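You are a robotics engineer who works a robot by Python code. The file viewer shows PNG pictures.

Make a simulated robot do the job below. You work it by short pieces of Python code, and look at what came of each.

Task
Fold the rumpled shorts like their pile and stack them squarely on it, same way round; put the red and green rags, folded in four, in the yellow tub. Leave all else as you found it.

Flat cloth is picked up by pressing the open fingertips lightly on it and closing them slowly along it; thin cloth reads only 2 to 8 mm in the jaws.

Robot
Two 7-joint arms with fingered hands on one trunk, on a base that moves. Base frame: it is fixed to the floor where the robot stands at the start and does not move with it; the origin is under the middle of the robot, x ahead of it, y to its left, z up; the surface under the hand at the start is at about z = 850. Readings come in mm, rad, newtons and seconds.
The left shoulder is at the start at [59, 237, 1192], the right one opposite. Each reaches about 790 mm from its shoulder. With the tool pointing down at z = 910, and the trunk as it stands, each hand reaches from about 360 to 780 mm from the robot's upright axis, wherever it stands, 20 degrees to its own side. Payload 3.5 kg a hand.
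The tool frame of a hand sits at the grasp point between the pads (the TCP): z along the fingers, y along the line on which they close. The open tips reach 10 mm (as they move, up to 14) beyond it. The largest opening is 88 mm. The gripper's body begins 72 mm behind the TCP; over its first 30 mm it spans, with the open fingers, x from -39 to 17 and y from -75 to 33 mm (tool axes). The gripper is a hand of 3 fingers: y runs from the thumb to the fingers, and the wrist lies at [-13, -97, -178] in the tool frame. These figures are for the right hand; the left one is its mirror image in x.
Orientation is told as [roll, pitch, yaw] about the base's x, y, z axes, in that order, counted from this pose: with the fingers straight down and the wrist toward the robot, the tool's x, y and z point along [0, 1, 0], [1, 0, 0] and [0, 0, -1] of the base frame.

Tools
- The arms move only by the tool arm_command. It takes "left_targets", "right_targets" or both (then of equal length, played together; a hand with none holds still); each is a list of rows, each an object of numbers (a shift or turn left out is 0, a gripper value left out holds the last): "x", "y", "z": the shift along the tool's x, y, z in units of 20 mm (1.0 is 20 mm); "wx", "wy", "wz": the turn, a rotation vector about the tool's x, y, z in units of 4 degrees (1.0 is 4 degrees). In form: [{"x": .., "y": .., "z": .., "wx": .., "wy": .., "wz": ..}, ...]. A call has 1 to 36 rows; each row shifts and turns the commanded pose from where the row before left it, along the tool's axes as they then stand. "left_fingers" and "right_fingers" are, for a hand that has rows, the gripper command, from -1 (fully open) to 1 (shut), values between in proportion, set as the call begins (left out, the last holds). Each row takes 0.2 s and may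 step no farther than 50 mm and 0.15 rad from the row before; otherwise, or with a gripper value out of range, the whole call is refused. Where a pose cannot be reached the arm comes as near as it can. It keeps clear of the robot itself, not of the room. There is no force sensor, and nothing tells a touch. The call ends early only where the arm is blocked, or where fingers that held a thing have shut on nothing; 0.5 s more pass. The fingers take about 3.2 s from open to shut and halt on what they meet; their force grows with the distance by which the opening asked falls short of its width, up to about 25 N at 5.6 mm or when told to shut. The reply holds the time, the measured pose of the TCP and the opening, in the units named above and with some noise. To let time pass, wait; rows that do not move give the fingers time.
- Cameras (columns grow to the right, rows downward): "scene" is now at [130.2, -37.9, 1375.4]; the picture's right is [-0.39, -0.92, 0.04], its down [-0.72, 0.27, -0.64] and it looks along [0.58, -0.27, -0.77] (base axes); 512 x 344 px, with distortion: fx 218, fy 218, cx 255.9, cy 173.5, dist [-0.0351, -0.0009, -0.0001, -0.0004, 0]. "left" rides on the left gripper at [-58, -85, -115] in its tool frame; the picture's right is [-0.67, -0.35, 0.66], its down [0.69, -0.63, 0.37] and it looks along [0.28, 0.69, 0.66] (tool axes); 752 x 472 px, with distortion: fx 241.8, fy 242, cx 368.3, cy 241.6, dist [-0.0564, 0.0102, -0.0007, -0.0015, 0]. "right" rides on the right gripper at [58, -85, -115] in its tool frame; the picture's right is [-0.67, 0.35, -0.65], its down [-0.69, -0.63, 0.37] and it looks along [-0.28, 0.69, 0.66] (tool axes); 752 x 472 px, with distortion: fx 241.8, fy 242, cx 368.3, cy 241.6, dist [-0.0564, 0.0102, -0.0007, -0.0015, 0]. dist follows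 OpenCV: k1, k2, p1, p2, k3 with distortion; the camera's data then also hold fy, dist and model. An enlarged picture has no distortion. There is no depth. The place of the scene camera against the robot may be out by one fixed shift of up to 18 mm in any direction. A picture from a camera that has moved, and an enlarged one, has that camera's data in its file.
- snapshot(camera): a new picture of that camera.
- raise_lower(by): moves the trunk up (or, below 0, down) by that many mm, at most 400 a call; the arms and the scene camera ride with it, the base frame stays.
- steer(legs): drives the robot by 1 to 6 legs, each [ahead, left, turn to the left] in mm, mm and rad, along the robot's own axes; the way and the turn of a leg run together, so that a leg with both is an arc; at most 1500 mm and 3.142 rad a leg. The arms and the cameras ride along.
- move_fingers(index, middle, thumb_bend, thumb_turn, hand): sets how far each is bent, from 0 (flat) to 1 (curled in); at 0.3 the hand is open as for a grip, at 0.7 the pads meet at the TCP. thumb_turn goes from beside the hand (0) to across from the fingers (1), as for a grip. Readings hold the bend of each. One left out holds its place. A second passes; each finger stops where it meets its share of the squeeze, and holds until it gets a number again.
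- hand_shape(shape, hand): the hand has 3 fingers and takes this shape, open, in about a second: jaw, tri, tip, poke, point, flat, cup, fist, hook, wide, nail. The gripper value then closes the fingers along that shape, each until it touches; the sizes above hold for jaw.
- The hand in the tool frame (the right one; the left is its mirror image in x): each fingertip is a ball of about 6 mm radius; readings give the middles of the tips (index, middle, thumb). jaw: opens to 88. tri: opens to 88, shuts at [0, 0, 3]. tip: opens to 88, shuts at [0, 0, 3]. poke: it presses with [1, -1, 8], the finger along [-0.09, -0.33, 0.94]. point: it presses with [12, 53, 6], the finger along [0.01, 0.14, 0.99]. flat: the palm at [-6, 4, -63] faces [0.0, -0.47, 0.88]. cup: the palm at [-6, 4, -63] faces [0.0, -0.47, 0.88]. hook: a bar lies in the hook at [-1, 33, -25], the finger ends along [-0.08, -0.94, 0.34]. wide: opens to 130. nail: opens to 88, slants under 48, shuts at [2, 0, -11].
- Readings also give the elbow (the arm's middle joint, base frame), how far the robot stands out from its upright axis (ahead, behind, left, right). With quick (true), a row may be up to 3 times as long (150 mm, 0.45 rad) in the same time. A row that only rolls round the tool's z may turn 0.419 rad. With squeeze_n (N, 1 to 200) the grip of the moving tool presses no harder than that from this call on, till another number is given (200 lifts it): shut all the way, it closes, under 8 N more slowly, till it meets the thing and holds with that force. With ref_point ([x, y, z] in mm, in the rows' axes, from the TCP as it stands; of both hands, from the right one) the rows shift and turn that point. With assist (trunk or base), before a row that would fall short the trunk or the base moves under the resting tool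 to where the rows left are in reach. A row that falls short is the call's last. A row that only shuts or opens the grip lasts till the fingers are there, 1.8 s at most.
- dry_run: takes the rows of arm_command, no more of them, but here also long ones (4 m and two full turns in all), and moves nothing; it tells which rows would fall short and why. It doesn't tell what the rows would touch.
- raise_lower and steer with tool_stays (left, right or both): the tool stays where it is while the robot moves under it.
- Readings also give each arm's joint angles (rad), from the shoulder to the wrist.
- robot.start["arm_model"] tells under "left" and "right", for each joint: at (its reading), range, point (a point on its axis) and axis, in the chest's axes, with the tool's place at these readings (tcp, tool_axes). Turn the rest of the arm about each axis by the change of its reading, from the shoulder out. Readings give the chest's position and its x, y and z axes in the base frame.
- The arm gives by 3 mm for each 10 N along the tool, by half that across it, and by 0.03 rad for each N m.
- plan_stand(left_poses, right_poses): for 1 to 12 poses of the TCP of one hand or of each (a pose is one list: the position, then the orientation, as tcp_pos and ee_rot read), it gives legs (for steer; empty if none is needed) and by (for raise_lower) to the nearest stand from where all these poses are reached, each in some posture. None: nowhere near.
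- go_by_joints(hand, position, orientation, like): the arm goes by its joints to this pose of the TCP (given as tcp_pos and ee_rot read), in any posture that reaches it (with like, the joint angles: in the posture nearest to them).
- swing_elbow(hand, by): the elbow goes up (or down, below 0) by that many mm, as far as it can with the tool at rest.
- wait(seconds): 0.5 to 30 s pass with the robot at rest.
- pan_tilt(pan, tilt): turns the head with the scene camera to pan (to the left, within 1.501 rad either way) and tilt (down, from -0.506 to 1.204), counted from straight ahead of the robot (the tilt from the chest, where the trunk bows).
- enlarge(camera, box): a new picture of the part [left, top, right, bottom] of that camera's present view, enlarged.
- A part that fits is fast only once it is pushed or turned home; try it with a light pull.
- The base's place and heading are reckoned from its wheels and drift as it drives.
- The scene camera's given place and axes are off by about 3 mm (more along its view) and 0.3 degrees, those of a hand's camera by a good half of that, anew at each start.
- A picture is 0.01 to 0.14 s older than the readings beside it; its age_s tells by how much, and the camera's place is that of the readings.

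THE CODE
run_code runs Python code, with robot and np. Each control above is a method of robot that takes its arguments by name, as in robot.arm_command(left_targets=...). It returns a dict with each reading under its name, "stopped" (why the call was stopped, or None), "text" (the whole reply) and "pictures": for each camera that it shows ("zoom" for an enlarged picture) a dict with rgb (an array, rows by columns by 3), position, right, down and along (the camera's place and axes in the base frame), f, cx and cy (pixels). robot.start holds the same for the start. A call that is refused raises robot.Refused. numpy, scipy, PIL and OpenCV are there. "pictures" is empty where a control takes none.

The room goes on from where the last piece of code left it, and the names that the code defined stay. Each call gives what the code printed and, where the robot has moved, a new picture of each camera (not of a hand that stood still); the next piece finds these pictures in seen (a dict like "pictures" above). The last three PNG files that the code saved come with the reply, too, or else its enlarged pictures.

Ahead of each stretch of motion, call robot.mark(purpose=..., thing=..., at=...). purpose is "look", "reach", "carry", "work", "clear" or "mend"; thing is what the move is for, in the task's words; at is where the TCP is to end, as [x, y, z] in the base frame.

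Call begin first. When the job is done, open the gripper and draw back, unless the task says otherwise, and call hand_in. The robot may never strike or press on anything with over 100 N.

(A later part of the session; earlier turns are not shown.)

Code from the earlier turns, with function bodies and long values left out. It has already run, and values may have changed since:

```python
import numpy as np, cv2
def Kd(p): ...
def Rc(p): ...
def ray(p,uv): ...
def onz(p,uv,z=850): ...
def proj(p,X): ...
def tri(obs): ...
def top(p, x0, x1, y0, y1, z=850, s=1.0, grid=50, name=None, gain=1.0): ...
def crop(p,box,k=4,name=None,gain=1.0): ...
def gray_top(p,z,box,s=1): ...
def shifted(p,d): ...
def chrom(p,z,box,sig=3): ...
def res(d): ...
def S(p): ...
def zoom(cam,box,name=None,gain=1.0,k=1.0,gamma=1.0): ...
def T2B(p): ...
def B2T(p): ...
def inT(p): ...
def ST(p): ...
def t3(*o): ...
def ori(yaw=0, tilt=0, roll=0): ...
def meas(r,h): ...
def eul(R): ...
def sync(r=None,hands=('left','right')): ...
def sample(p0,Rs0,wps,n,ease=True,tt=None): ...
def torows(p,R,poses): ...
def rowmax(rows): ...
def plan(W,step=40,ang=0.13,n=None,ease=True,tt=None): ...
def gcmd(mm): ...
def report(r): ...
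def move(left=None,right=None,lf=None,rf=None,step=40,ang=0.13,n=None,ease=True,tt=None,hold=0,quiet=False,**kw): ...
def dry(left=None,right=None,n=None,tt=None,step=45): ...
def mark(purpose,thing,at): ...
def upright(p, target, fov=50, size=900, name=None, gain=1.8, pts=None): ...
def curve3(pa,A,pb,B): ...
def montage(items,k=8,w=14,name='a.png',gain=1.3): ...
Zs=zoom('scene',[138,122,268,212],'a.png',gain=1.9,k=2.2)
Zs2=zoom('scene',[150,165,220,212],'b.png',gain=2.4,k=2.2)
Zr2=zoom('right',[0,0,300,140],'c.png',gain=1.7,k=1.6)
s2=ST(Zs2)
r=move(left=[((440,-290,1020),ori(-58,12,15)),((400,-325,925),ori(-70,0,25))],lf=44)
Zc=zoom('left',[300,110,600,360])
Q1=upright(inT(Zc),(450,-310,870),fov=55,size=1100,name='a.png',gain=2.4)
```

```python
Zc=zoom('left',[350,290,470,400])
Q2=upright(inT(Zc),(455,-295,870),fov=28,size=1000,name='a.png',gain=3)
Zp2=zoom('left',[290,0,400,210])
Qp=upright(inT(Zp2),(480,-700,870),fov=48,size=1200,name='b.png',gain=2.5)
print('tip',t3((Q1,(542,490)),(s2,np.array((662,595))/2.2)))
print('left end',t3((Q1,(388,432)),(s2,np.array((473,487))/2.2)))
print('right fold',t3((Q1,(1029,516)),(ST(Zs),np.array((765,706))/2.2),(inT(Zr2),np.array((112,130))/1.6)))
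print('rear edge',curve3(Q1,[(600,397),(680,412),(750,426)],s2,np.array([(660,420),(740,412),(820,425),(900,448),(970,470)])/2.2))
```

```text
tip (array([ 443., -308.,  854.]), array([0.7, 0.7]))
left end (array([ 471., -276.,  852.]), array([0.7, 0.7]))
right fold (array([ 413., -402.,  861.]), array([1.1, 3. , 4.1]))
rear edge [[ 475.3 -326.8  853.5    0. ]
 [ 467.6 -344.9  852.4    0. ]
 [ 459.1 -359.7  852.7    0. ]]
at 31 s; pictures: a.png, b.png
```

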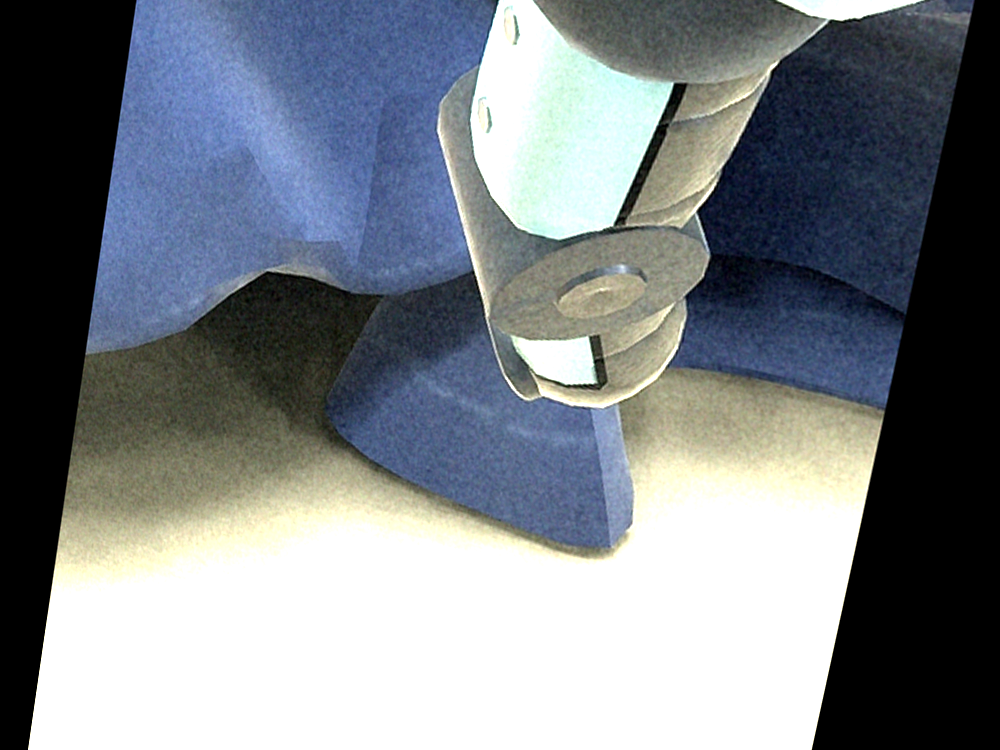

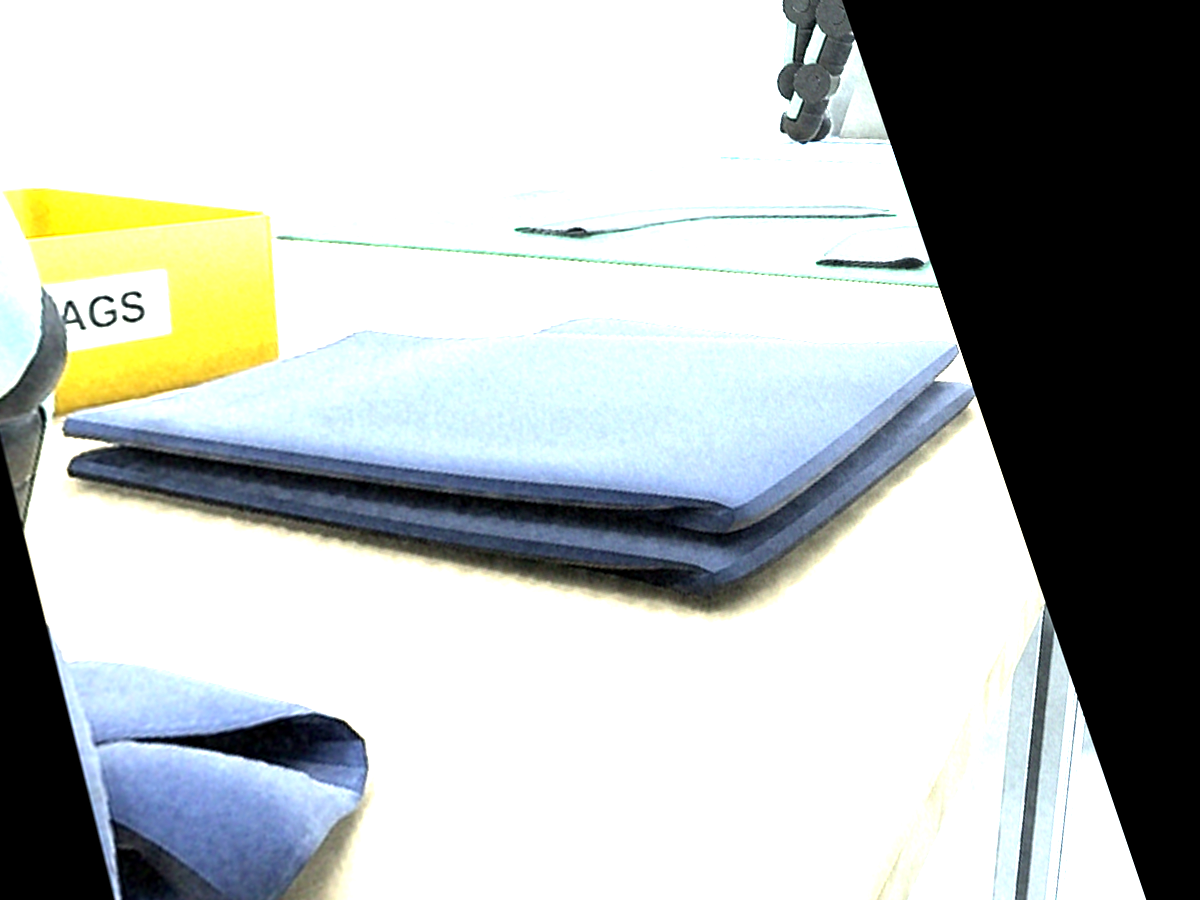

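```python
mark('reach','waist corner of the shorts',(460,-302,872))
r=move(left=[((432,-314,884),ori(-67,0,30)),((460,-302,871),ori(-66,0,30))],lf=42,step=16)
Zc=zoom('left',[320,200,500,400])
Q2=upright(inT(Zc),(460,-302,872),fov=50,size=1000,name='a.png',gain=3)
Zs2=zoom('scene',[150,155,230,212],'b.png',gain=2.0,k=2)
```

```text
t=33.2 stopped=None
 left: [ 457.8 -301.8  873.1] err=[-2.2  0.2  2.1] rot_err=0.2 gap=41.6 elbow=[ 272.   29. 1087.] q=[ 1.01  0.93 -1.28  2.12  0.7  -1.12  0.65]
 right: [ 361.6 -712.5  987.3] err=[-0.1  0.4  0.2] rot_err=0.0 gap=87.8 elbow=[  80. -889. 1019.] q=[ 0.1   0.98  0.19  2.51  1.55 -2.05  1.37]
at 33 s; pictures: scene, left, a.png, b.png
```

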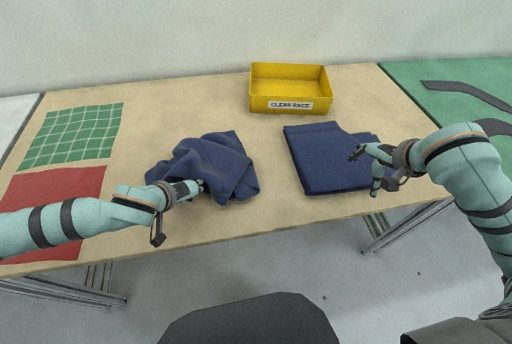

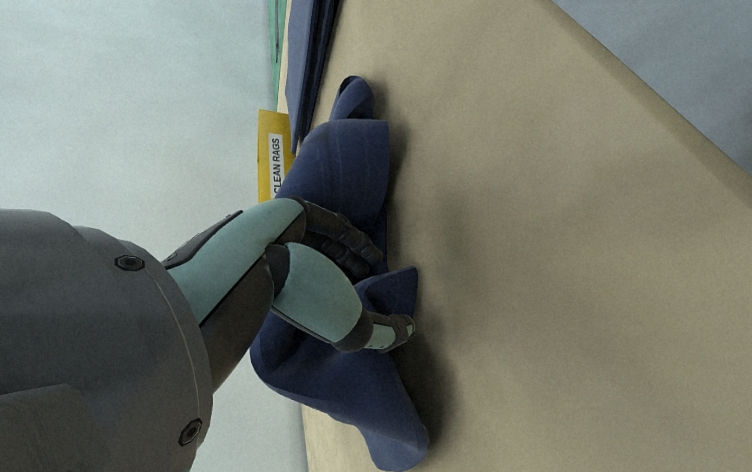

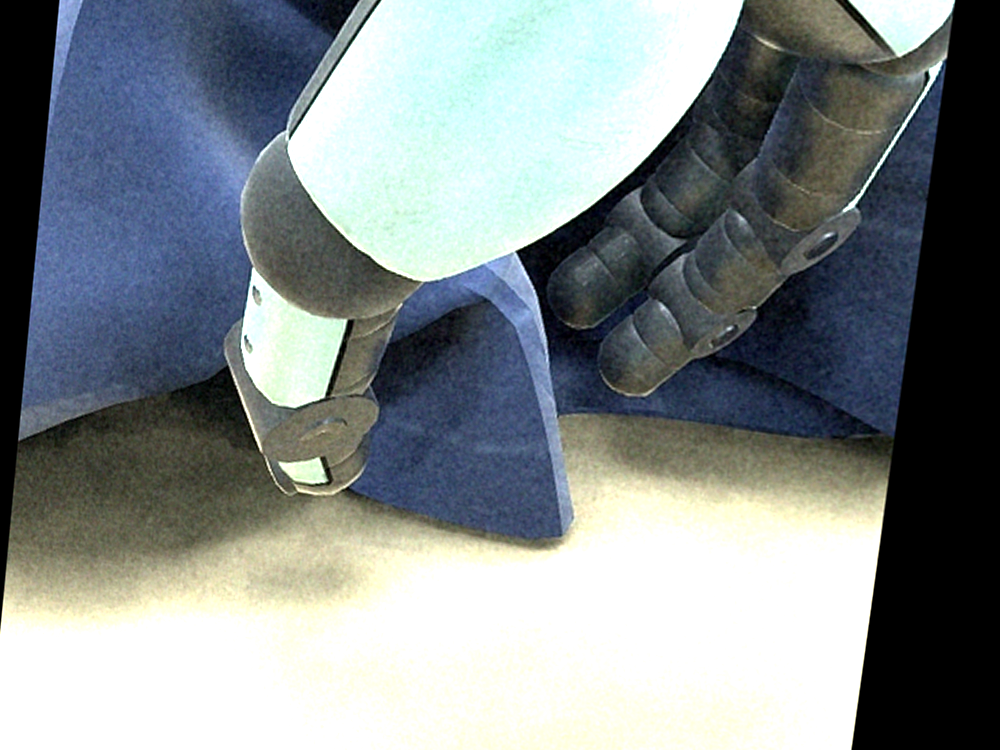

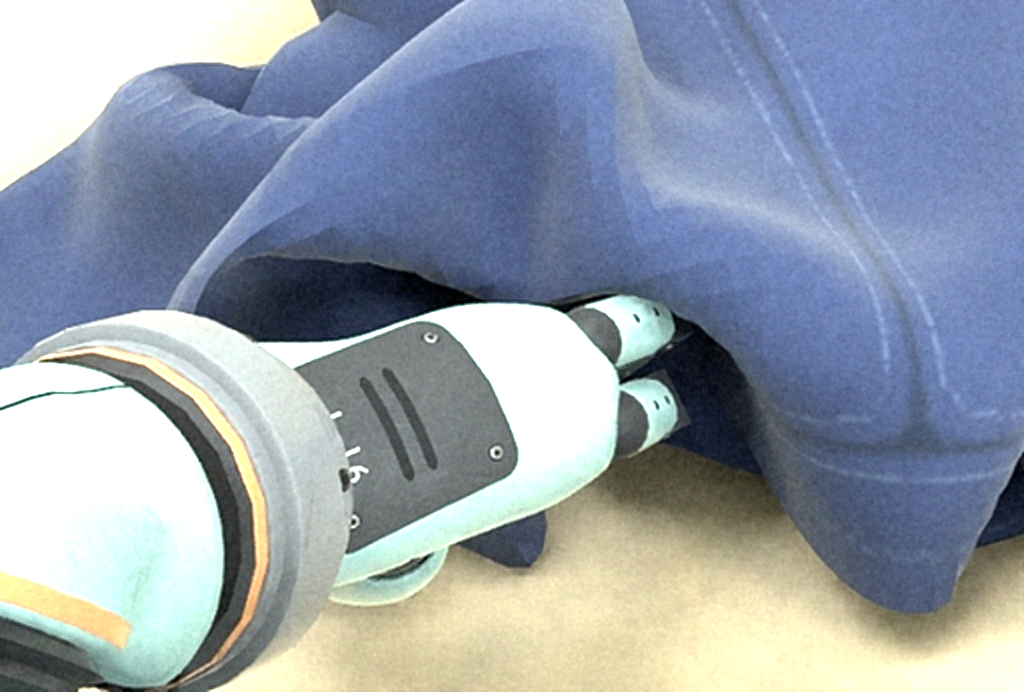

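```python
mark('reach','waist corner of the shorts',(464,-301,871))
r=move(left=[((464,-301,871),ori(-66,0,30))],n=2,lf=0,hold=8)
print(r['left_fingertips'])
Zc=zoom('left',[320,220,470,360])
Q2=upright(inT(Zc),(460,-302,872),fov=40,size=1000,name='a.png',gain=3)
mark('work','shorts',(450,-300,950))
r=move(left=[((450,-300,950),ori(-66,0,30))],step=15)
print(r['left_fingertips'])
Zc=zoom('left',[320,200,520,400])
Q2=upright(inT(Zc),(450,-302,935),fov=50,size=1000,name='b.png',gain=3)
```

```text
t=35.7 stopped=None
 left: [ 461.9 -301.1  872.4] err=[-2.1 -0.1  1.4] rot_err=0.2 gap=0.0 elbow=[ 273.   28. 1088.] q=[ 1.01  0.93 -1.28  2.1   0.7  -1.1   0.64]
 right: [ 361.6 -712.6  987.2] err=[-0.   0.3  0.1] rot_err=0.0 gap=87.8 elbow=[  80. -889. 1019.] q=[ 0.1   0.98  0.19  2.51  1.55 -2.05  1.37]
[[-5.2, 3.9, 3.0], [10.7, 0.6, 4.1], [-0.3, -6.3, 4.5]]
t=37.8 stopped=None
 left: [ 448.3 -300.5  951.3] err=[-1.7 -0.5  1.3] rot_err=0.2 gap=0.0 elbow=[ 280.   39. 1136.] q=[ 1.16  1.02 -1.21  2.27  0.95 -1.26  0.7 ]
 right: [ 361.6 -712.6  987.2] err=[-0.   0.3  0.1] rot_err=0.0 gap=87.8 elbow=[  80. -889. 1019.] q=[ 0.1   0.98  0.19  2.51  1.55 -2.05  1.37]
[[-5.0, 4.1, 3.8], [10.5, 0.8, 4.0], [-0.9, -6.5, 4.0]]
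at 38 s; pictures: scene, left, a.png, b.png
```

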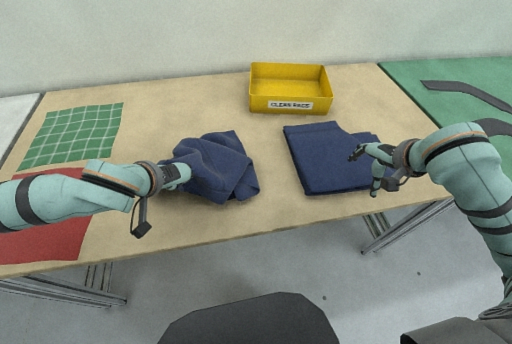

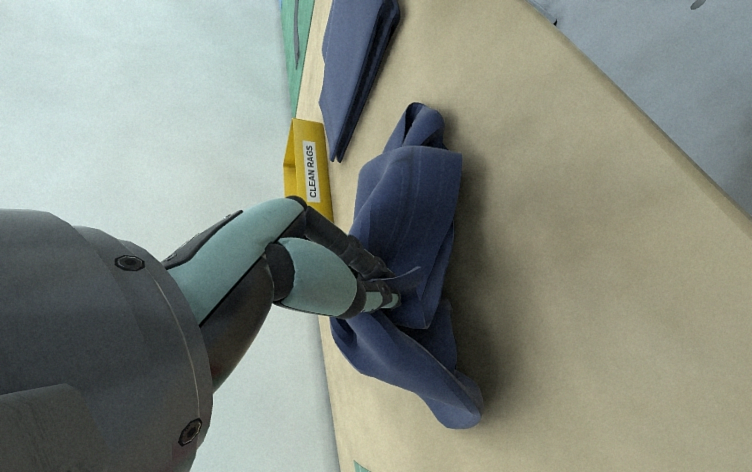

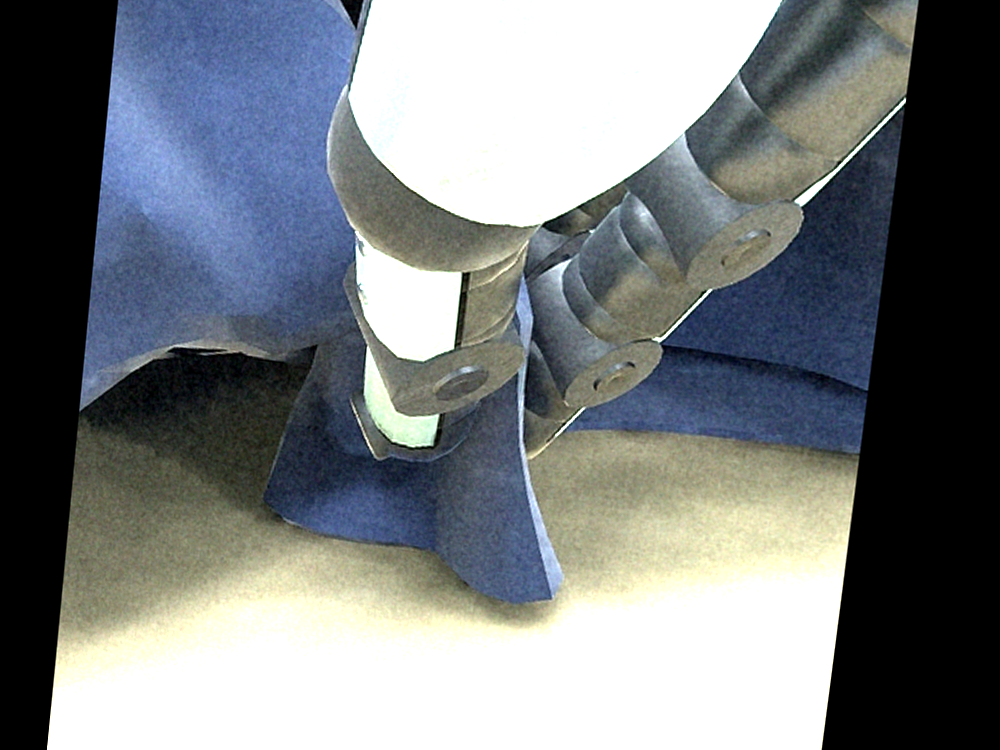

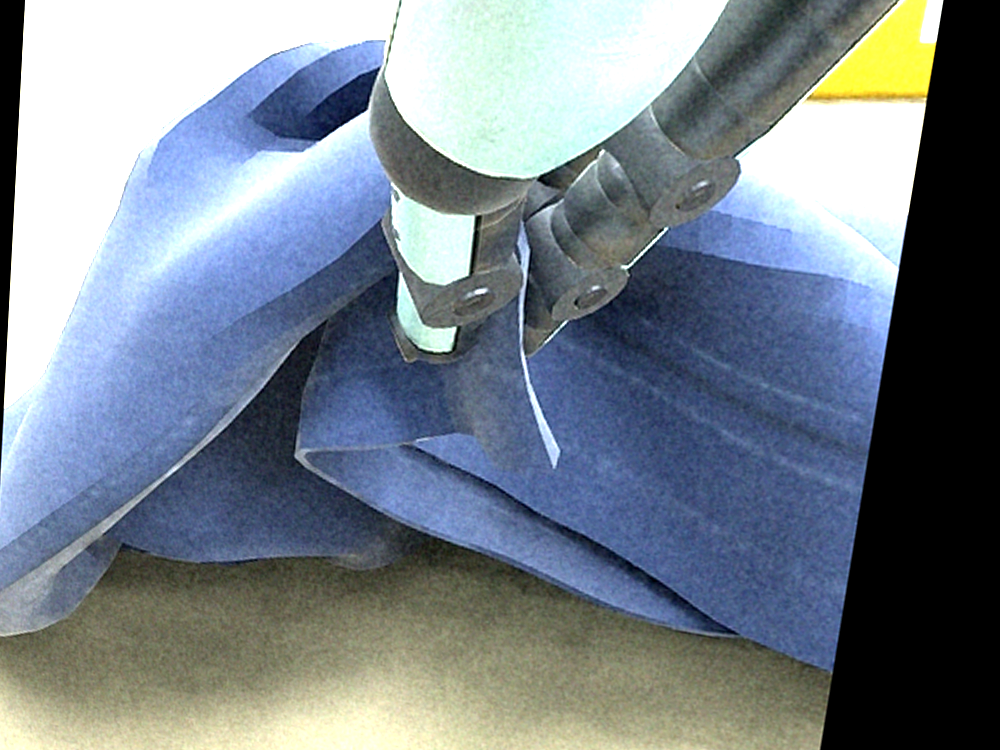

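```python
mark('work','shorts',(530,-310,1230))
W=[((490,-305,1080),ori(-60,12,25)),((530,-310,1230),ori(-50,35,15))]
dry(left=W)
r=move(left=W,step=20)
print(r['left_fingertips'])
```

```text
9 rows: every row is in reach
left fingertips at the last pose, as now bent (base frame): [[482.0, -384.0, 1230.0], [492.0, -373.0, 1231.0], [480.0, -374.0, 1224.0]]
t=41.8 stopped=None
 left: [ 528.  -310.5 1231.3] err=[-2.  -0.5  1.3] rot_err=0.3 gap=0.0 elbow=[ 270.   54. 1231.] q=[ 1.43  1.19 -0.8   2.07  1.29 -0.96  0.83]
 right: [ 361.8 -712.5  987.2] err=[0.1 0.4 0.1] rot_err=0.0 gap=87.8 elbow=[  79. -889. 1019.] q=[ 0.1   0.98  0.19  2.51  1.54 -2.04  1.37]
[[-5.0, 4.1, 3.8], [10.5, 0.8, 4.0], [-0.4, -6.5, 3.6]]
at 42 s; pictures: scene, left
```

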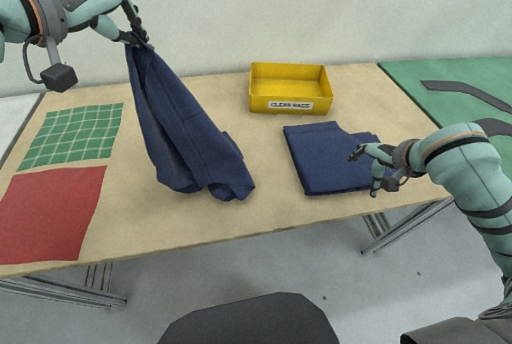

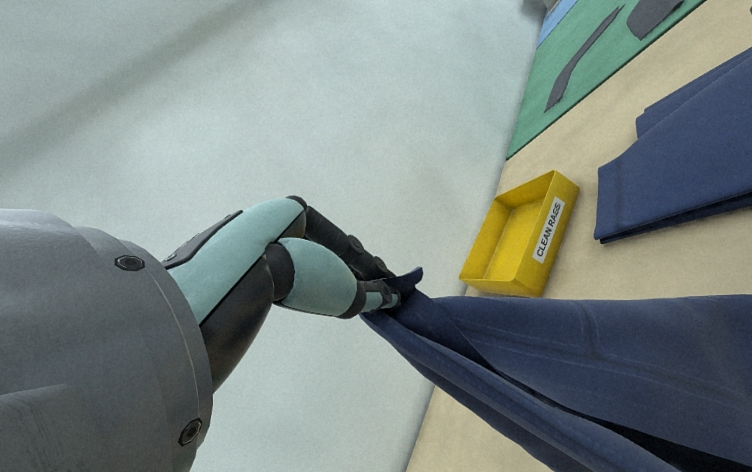

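```python
Zs=zoom('scene',[100,25,290,210],'a.png',gain=2.3,k=2.2)
Zl=zoom('left',[350,240,752,472])
Q1=upright(inT(Zl),(520,-330,1100),fov=80,size=1300,name='b.png',gain=2.6)
Zr2=zoom('right',[0,0,330,160],'c.png',gain=1.9,k=1.6)
```

```text
at 43 s; pictures: a.png, b.png, c.png
```

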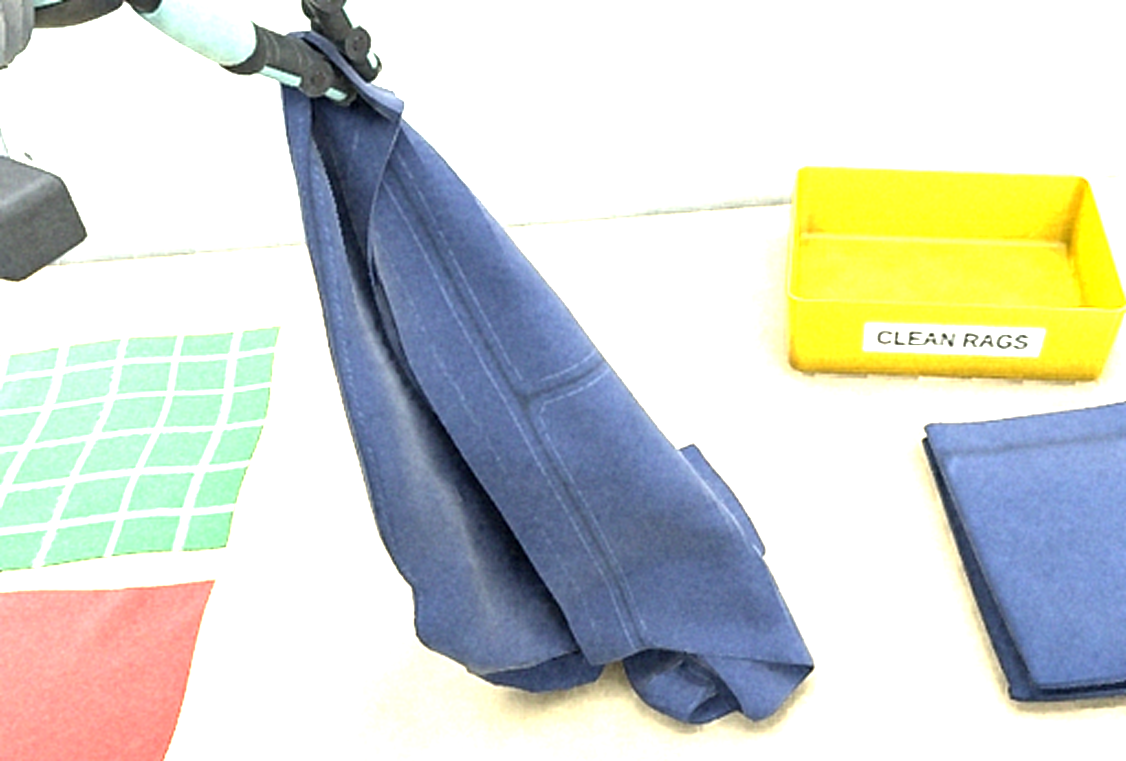

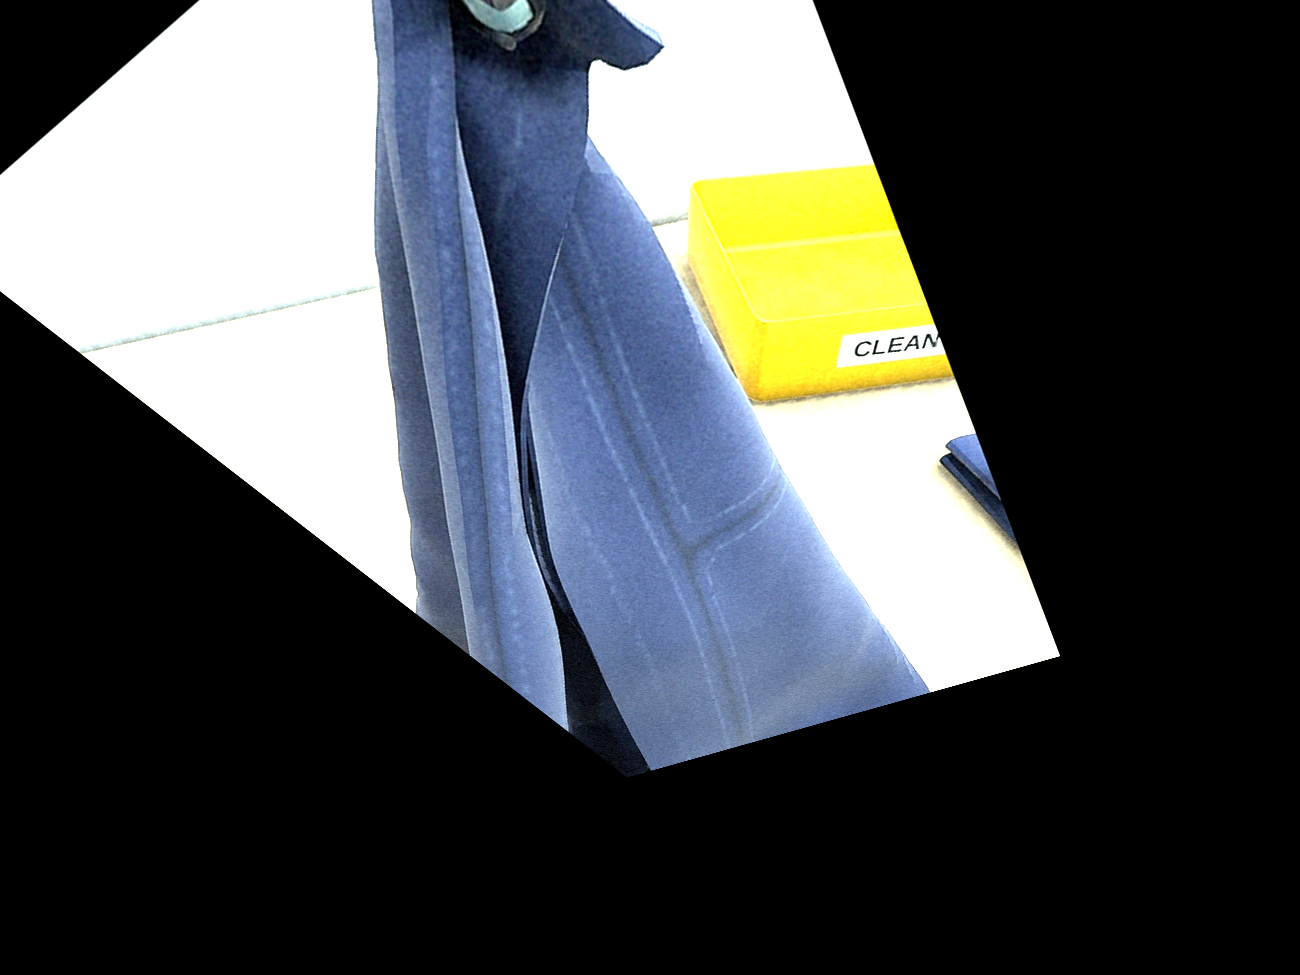

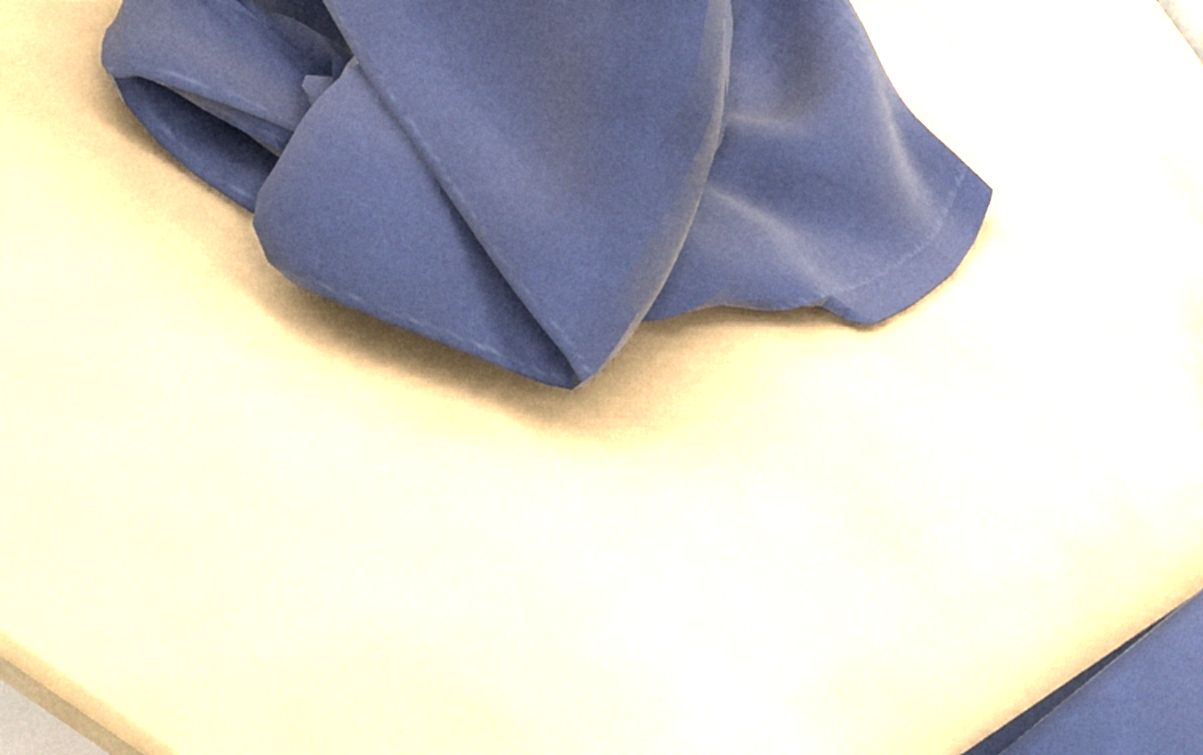

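```python
s1=ST(Zs)
Tj=t3((s1,np.array((528,400))/2.2),(Q1,(690,558)));print('T',Tj)
print('pinch tip',t3((s1,np.array((403,103))/2.2),(Q1,(662,46))))
for z in (860,880,900,920,940):
    b=onz(s1,[np.array((593,665))/2.2,np.array((642,648))/2.2,np.array((812,668))/2.2],z);print(z,b.round(),np.linalg.norm(b[1]-Tj[0]).round())
print('corner',t3((s1,np.array((813,668))/2.2),(inT(Zr2),np.array((577,387))/1.6)))
Zs2=zoom('scene',[170,150,260,210],'a.png',gain=2.6,k=2.2)
Zs3=zoom('scene',[115,28,185,100],'b.png',gain=2.8,k=2)
```

```text
T (array([ 515., -342., 1070.]), array([2.1, 2.1]))
pinch tip (array([ 519., -331., 1218.]), array([2.1, 2.1]))
860 [[ 483. -336.  860.]
 [ 491. -371.  860.]
 [ 452. -488.  860.]] 213.0
880 [[ 470. -339.  880.]
 [ 478. -373.  880.]
 [ 440. -485.  880.]] 196.0
900 [[ 457. -342.  900.]
 [ 464. -375.  900.]
 [ 428. -483.  900.]] 180.0
920 [[ 443. -345.  920.]
 [ 451. -376.  920.]
 [ 416. -480.  920.]] 167.0
940 [[ 430. -348.  940.]
 [ 437. -378.  940.]
 [ 404. -477.  940.]] 156.0
corner (array([ 444., -487.,  872.]), array([0.4, 0.4]))
at 43 s; pictures: a.png, b.png
```

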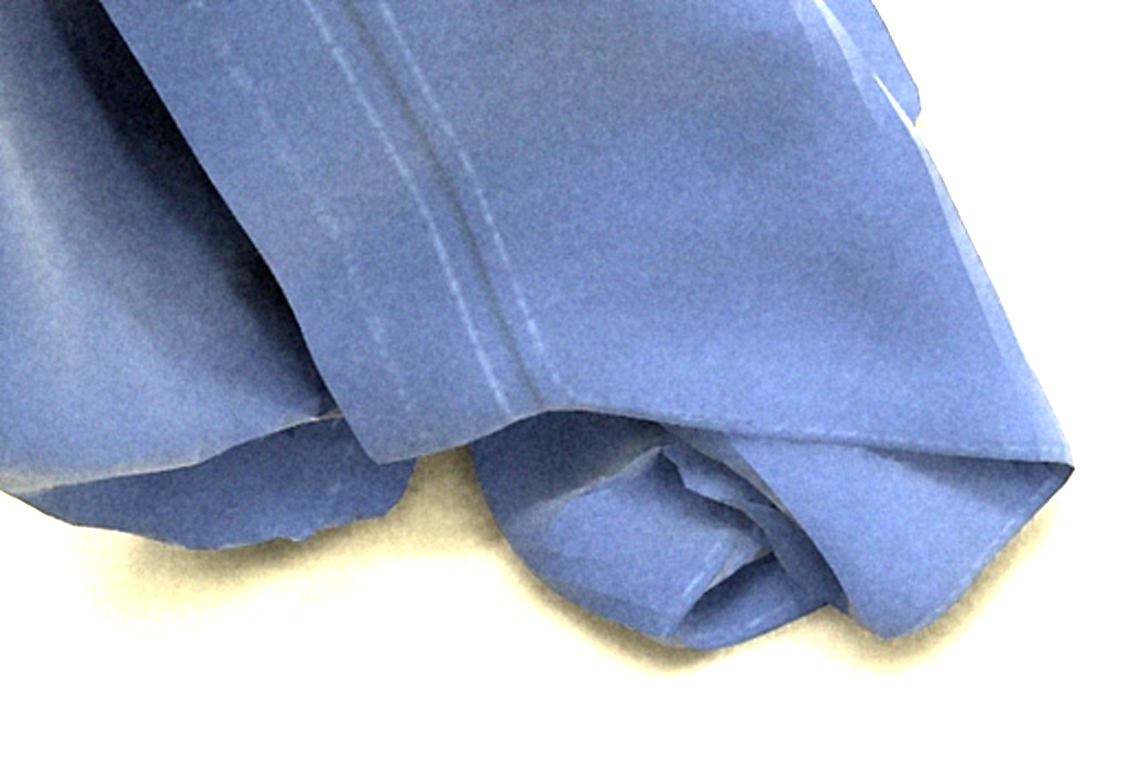

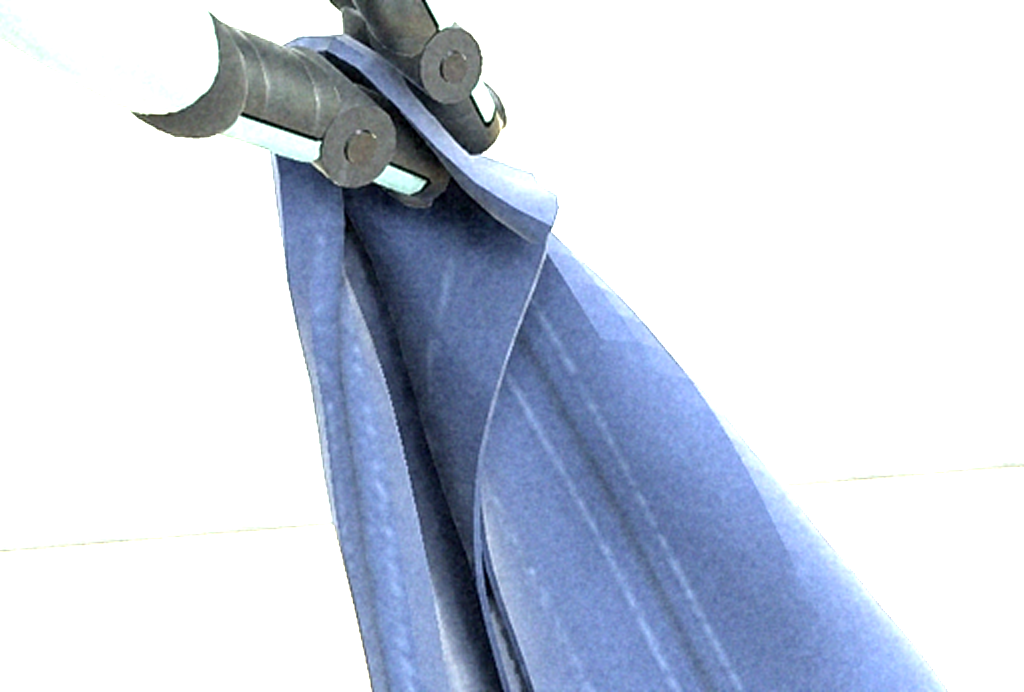

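```python
W=[((580,-320,1360),ori(-5,45,10)),((640,-330,1480),ori(45,55,0))]
dry(left=W)
def side_ori(h,az,pitch=0):
    # tool z horizontal at azimuth az (deg, table frame), pitched down by pitch; index side up
    a,b=np.radians(az),np.radians(pitch)
    z=np.array([np.cos(a)*np.cos(b),np.sin(a)*np.cos(b),-np.sin(b)])
    up=np.array([np.cos(a)*np.sin(b),np.sin(a)*np.sin(b),np.cos(b)])
    x=up if h=='right' else -up
    return np.array([x,np.cross(z,x),z]).T
for az in (0,20,45):
    dry(right=[((400,-560,1100),ori(30,30,30)),((560,-400,1130),side_ori('right',az,20))])
```

```text
13 rows: left hand would fall short: row 13 (row 13: the arm is stretched; short by 8.0 mm and 0.052 rad; the last pose is in reach with the trunk moved by 50.0 mm; with assist the robot looks for a place from which the rows are in reach)
left fingertips at the last pose, as now bent (base frame): [[595.0, -413.0, 1483.0], [585.0, -402.0, 1480.0], [587.0, -412.0, 1474.0]]
24 rows: right hand would fall short: row 12, 13, 14, 15, 16, 17, 18, 19, 20, 21, 22, 23, 24 (row 12: joint 4 at its end (1 is at the shoulder); short by 14.0 mm and 0.122 rad; another posture of the arm reaches the last pose; with assist the robot looks for a place from which the rows are in reach)
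right fingertips at the last pose, as now bent (base frame): [[498.0, -519.0, 1136.0], [494.0, -519.0, 1122.0], [508.0, -420.0, 1131.0]]
21 rows: every row is in reach
right fingertips at the last pose, as now bent (base frame): [[515.0, -517.0, 1136.0], [511.0, -519.0, 1122.0], [491.0, -421.0, 1131.0]]
19 rows: every row is in reach
right fingertips at the last pose, as now bent (base frame): [[533.0, -507.0, 1136.0], [531.0, -510.0, 1122.0], [471.0, -430.0, 1131.0]]
at 43 s; pictures: scene
```

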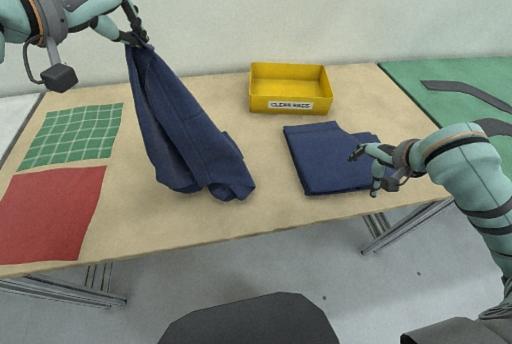

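```python
W=[((570,-320,1360),ori(-5,50,10)),((610,-330,1470),ori(45,65,0))]
dry(left=W)
mark('work','shorts',W[-1][0])
r=move(left=W,step=20,ang=0.1,hold=3)
print(r['left_fingertips'])
```

```text
13 rows: every row is in reach
left fingertips at the last pose, as now bent (base frame): [[566.0, -409.0, 1474.0], [556.0, -397.0, 1471.0], [559.0, -407.0, 1464.0]]
t=48.6 stopped=None
 left: [ 607.5 -330.  1472.2] err=[-2.5  0.   2.2] rot_err=0.2 gap=0.0 elbow=[ 318. -233. 1351.] q=[ 2.16  0.33 -1.14  0.91  0.83 -2.3   1.97]
 right: [ 361.7 -713.   987. ] err=[ 0.1 -0.1 -0.1] rot_err=0.0 gap=87.8 elbow=[  79. -888. 1019.] q=[ 0.1   0.98  0.18  2.51  1.54 -2.05  1.37]
[[-5.5, 2.7, 4.6], [10.5, 0.8, 4.0], [0.4, -6.1, 4.4]]
at 49 s; pictures: scene, left
```

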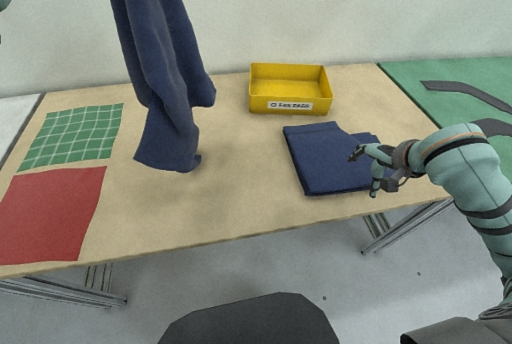

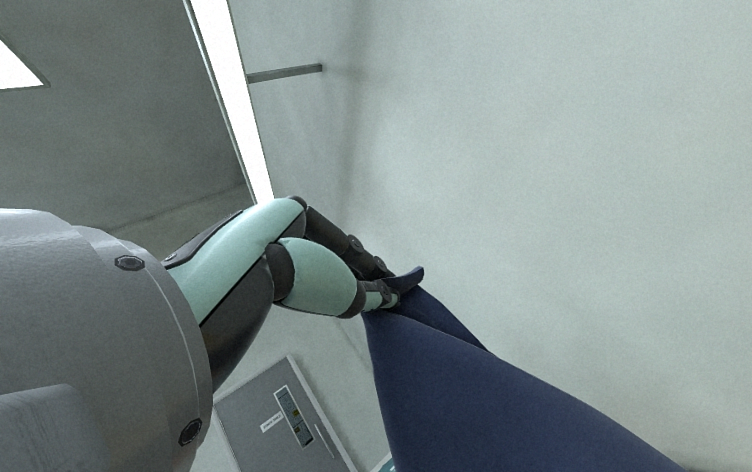

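```python
Zs=zoom('scene',[80,0,260,180],'a.png',gain=2.4,k=2.2)
Zs2=zoom('scene',[130,40,230,130],'b.png',gain=2.6,k=2)
```

```text
at 50 s; pictures: a.png, b.png
```

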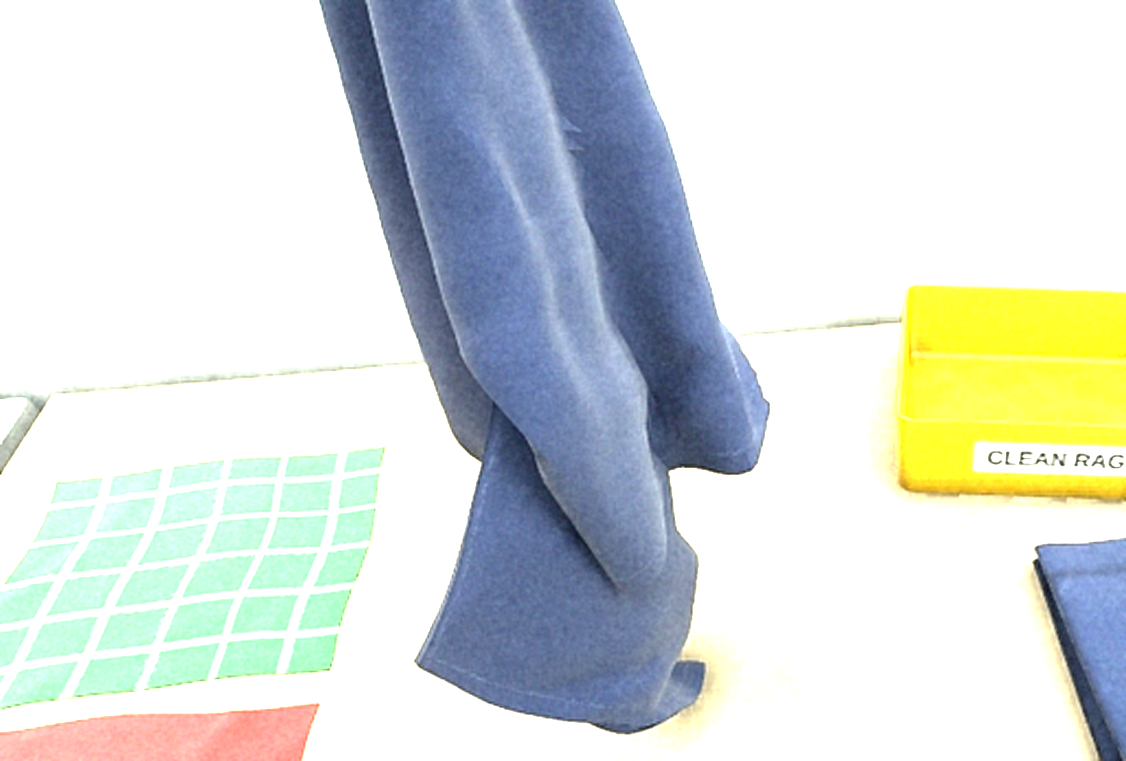

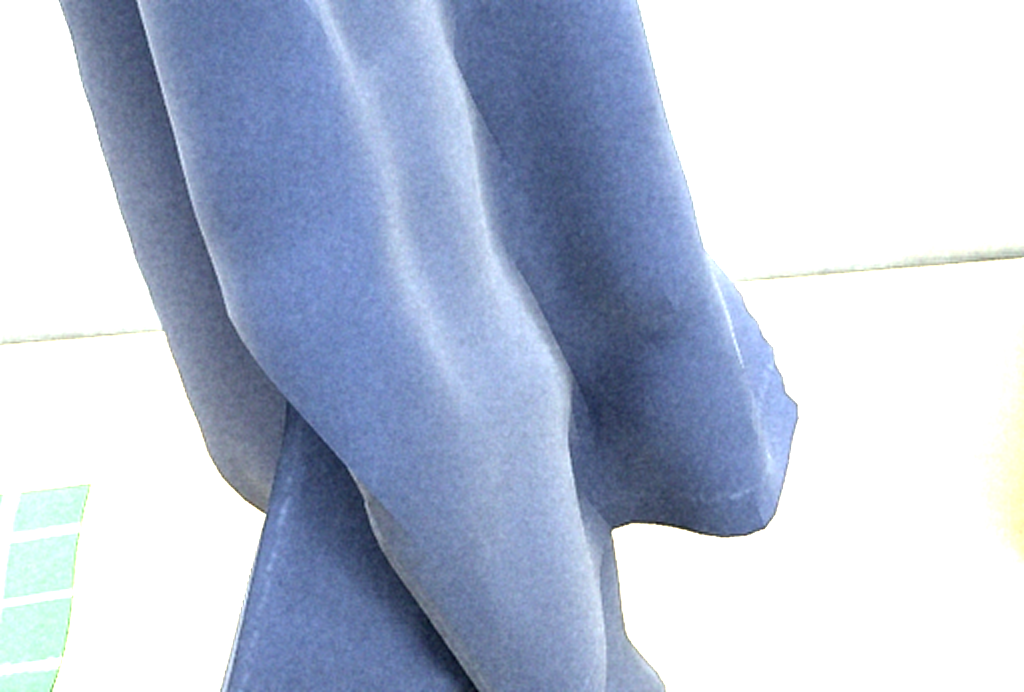

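```python
W=[((470,-660,1080),ori(35,25,25)),((590,-580,1130),side_ori('right',80,15))]
dry(right=W)
mark('reach','second waist corner of the shorts',W[-1][0])
r=move(right=W,rf=50)
pr=inT(robot.snapshot(camera='right')['pictures']['right'])
Q1=upright(pr,(620,-340,1130),fov=90,size=1200,name='a.png',gain=1.8)
```

```text
17 rows: every row is in reach
right fingertips at the last pose, as now bent (base frame): [[554.0, -664.0, 1136.0], [554.0, -667.0, 1123.0], [459.0, -636.0, 1132.0]]
t=53.8 stopped=None
 left: [ 607.6 -330.2 1472.4] err=[-2.4 -0.2  2.4] rot_err=0.2 gap=0.0 elbow=[ 318. -233. 1351.] q=[ 2.16  0.33 -1.14  0.91  0.83 -2.3   1.97]
 right: [ 590.3 -579.7 1129.7] err=[ 0.3  0.3 -0.3] rot_err=0.2 gap=49.7 elbow=[ 244. -746.  978.] q=[ 0.69  0.45  0.19  1.76  1.51 -1.37  1.34]
at 54 s; pictures: scene, right, a.png
```

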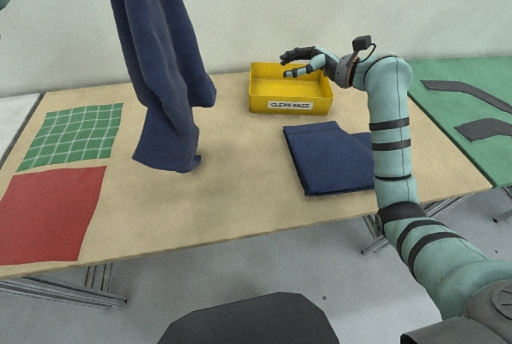

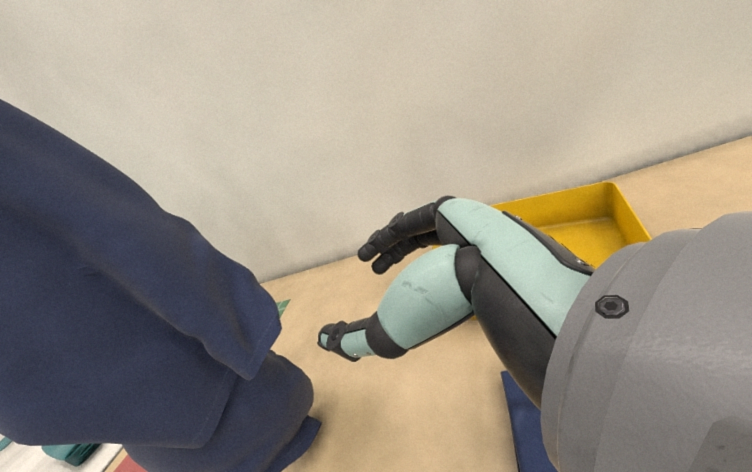

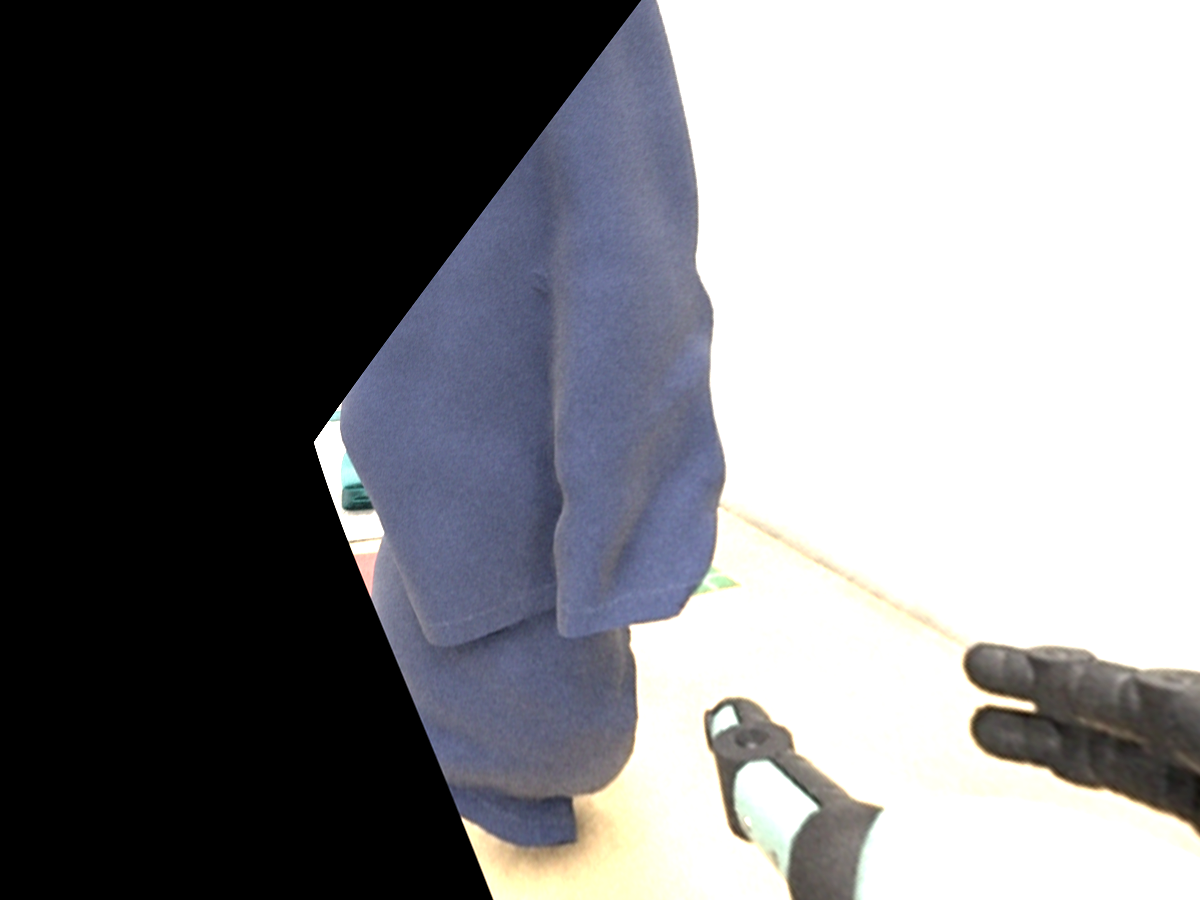

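```python
for W in ([((580,-325,1480),ori(-25,65,0)),((540,-320,1480),ori(-100,65,0))],[((560,-325,1510),ori(-25,70,0)),((510,-320,1510),ori(-100,70,0))]):
    dry(left=W)
```

```text
20 rows: every row is in reach
left fingertips at the last pose, as now bent (base frame): [[484.0, -391.0, 1483.0], [499.0, -395.0, 1481.0], [490.0, -389.0, 1474.0]]
20 rows: every row is in reach
left fingertips at the last pose, as now bent (base frame): [[454.0, -387.0, 1513.0], [469.0, -391.0, 1511.0], [460.0, -386.0, 1505.0]]
at 54 s; pictures: scene
```

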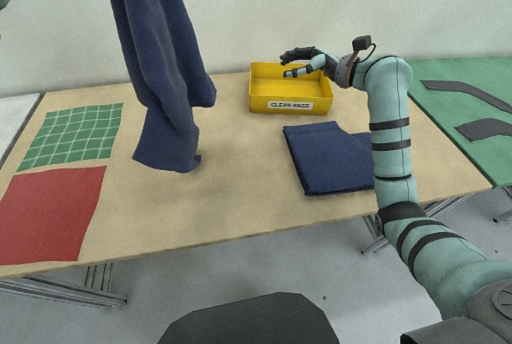

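```python
W=[((570,-325,1510),ori(-15,70,0)),((540,-320,1510),ori(-100,70,0))]
dry(left=W)
mark('work','shorts',W[-1][0])
r=move(left=W,step=20,ang=0.11,hold=4)
print(r['left_fingertips'])
pr=inT(robot.snapshot(camera='right')['pictures']['right'])
Q1=upright(pr,(600,-380,1130),fov=90,size=1200,name='a.png',gain=1.8)
Zs=zoom('scene',[80,0,280,200],'b.png',gain=2.4,k=2.2)
```

```text
20 rows: every row is in reach
left fingertips at the last pose, as now bent (base frame): [[484.0, -391.0, 1513.0], [499.0, -395.0, 1512.0], [490.0, -390.0, 1505.0]]
t=60.3 stopped=None
 left: [ 538.7 -318.5 1512.3] err=[-1.3  1.5  2.3] rot_err=0.5 gap=0.0 elbow=[ 328. -151. 1348.] q=[ 2.13  0.6  -1.72  0.14  0.12  1.94  1.43]
 right: [ 590.4 -579.4 1129.9] err=[ 0.4  0.6 -0.1] rot_err=0.2 gap=49.7 elbow=[ 244. -746.  978.] q=[ 0.69  0.45  0.19  1.76  1.51 -1.37  1.34]
[[-5.5, 2.7, 4.6], [10.5, -1.7, 3.0], [-0.8, -6.9, 3.6]]
at 61 s; pictures: scene, left, a.png, b.png
```

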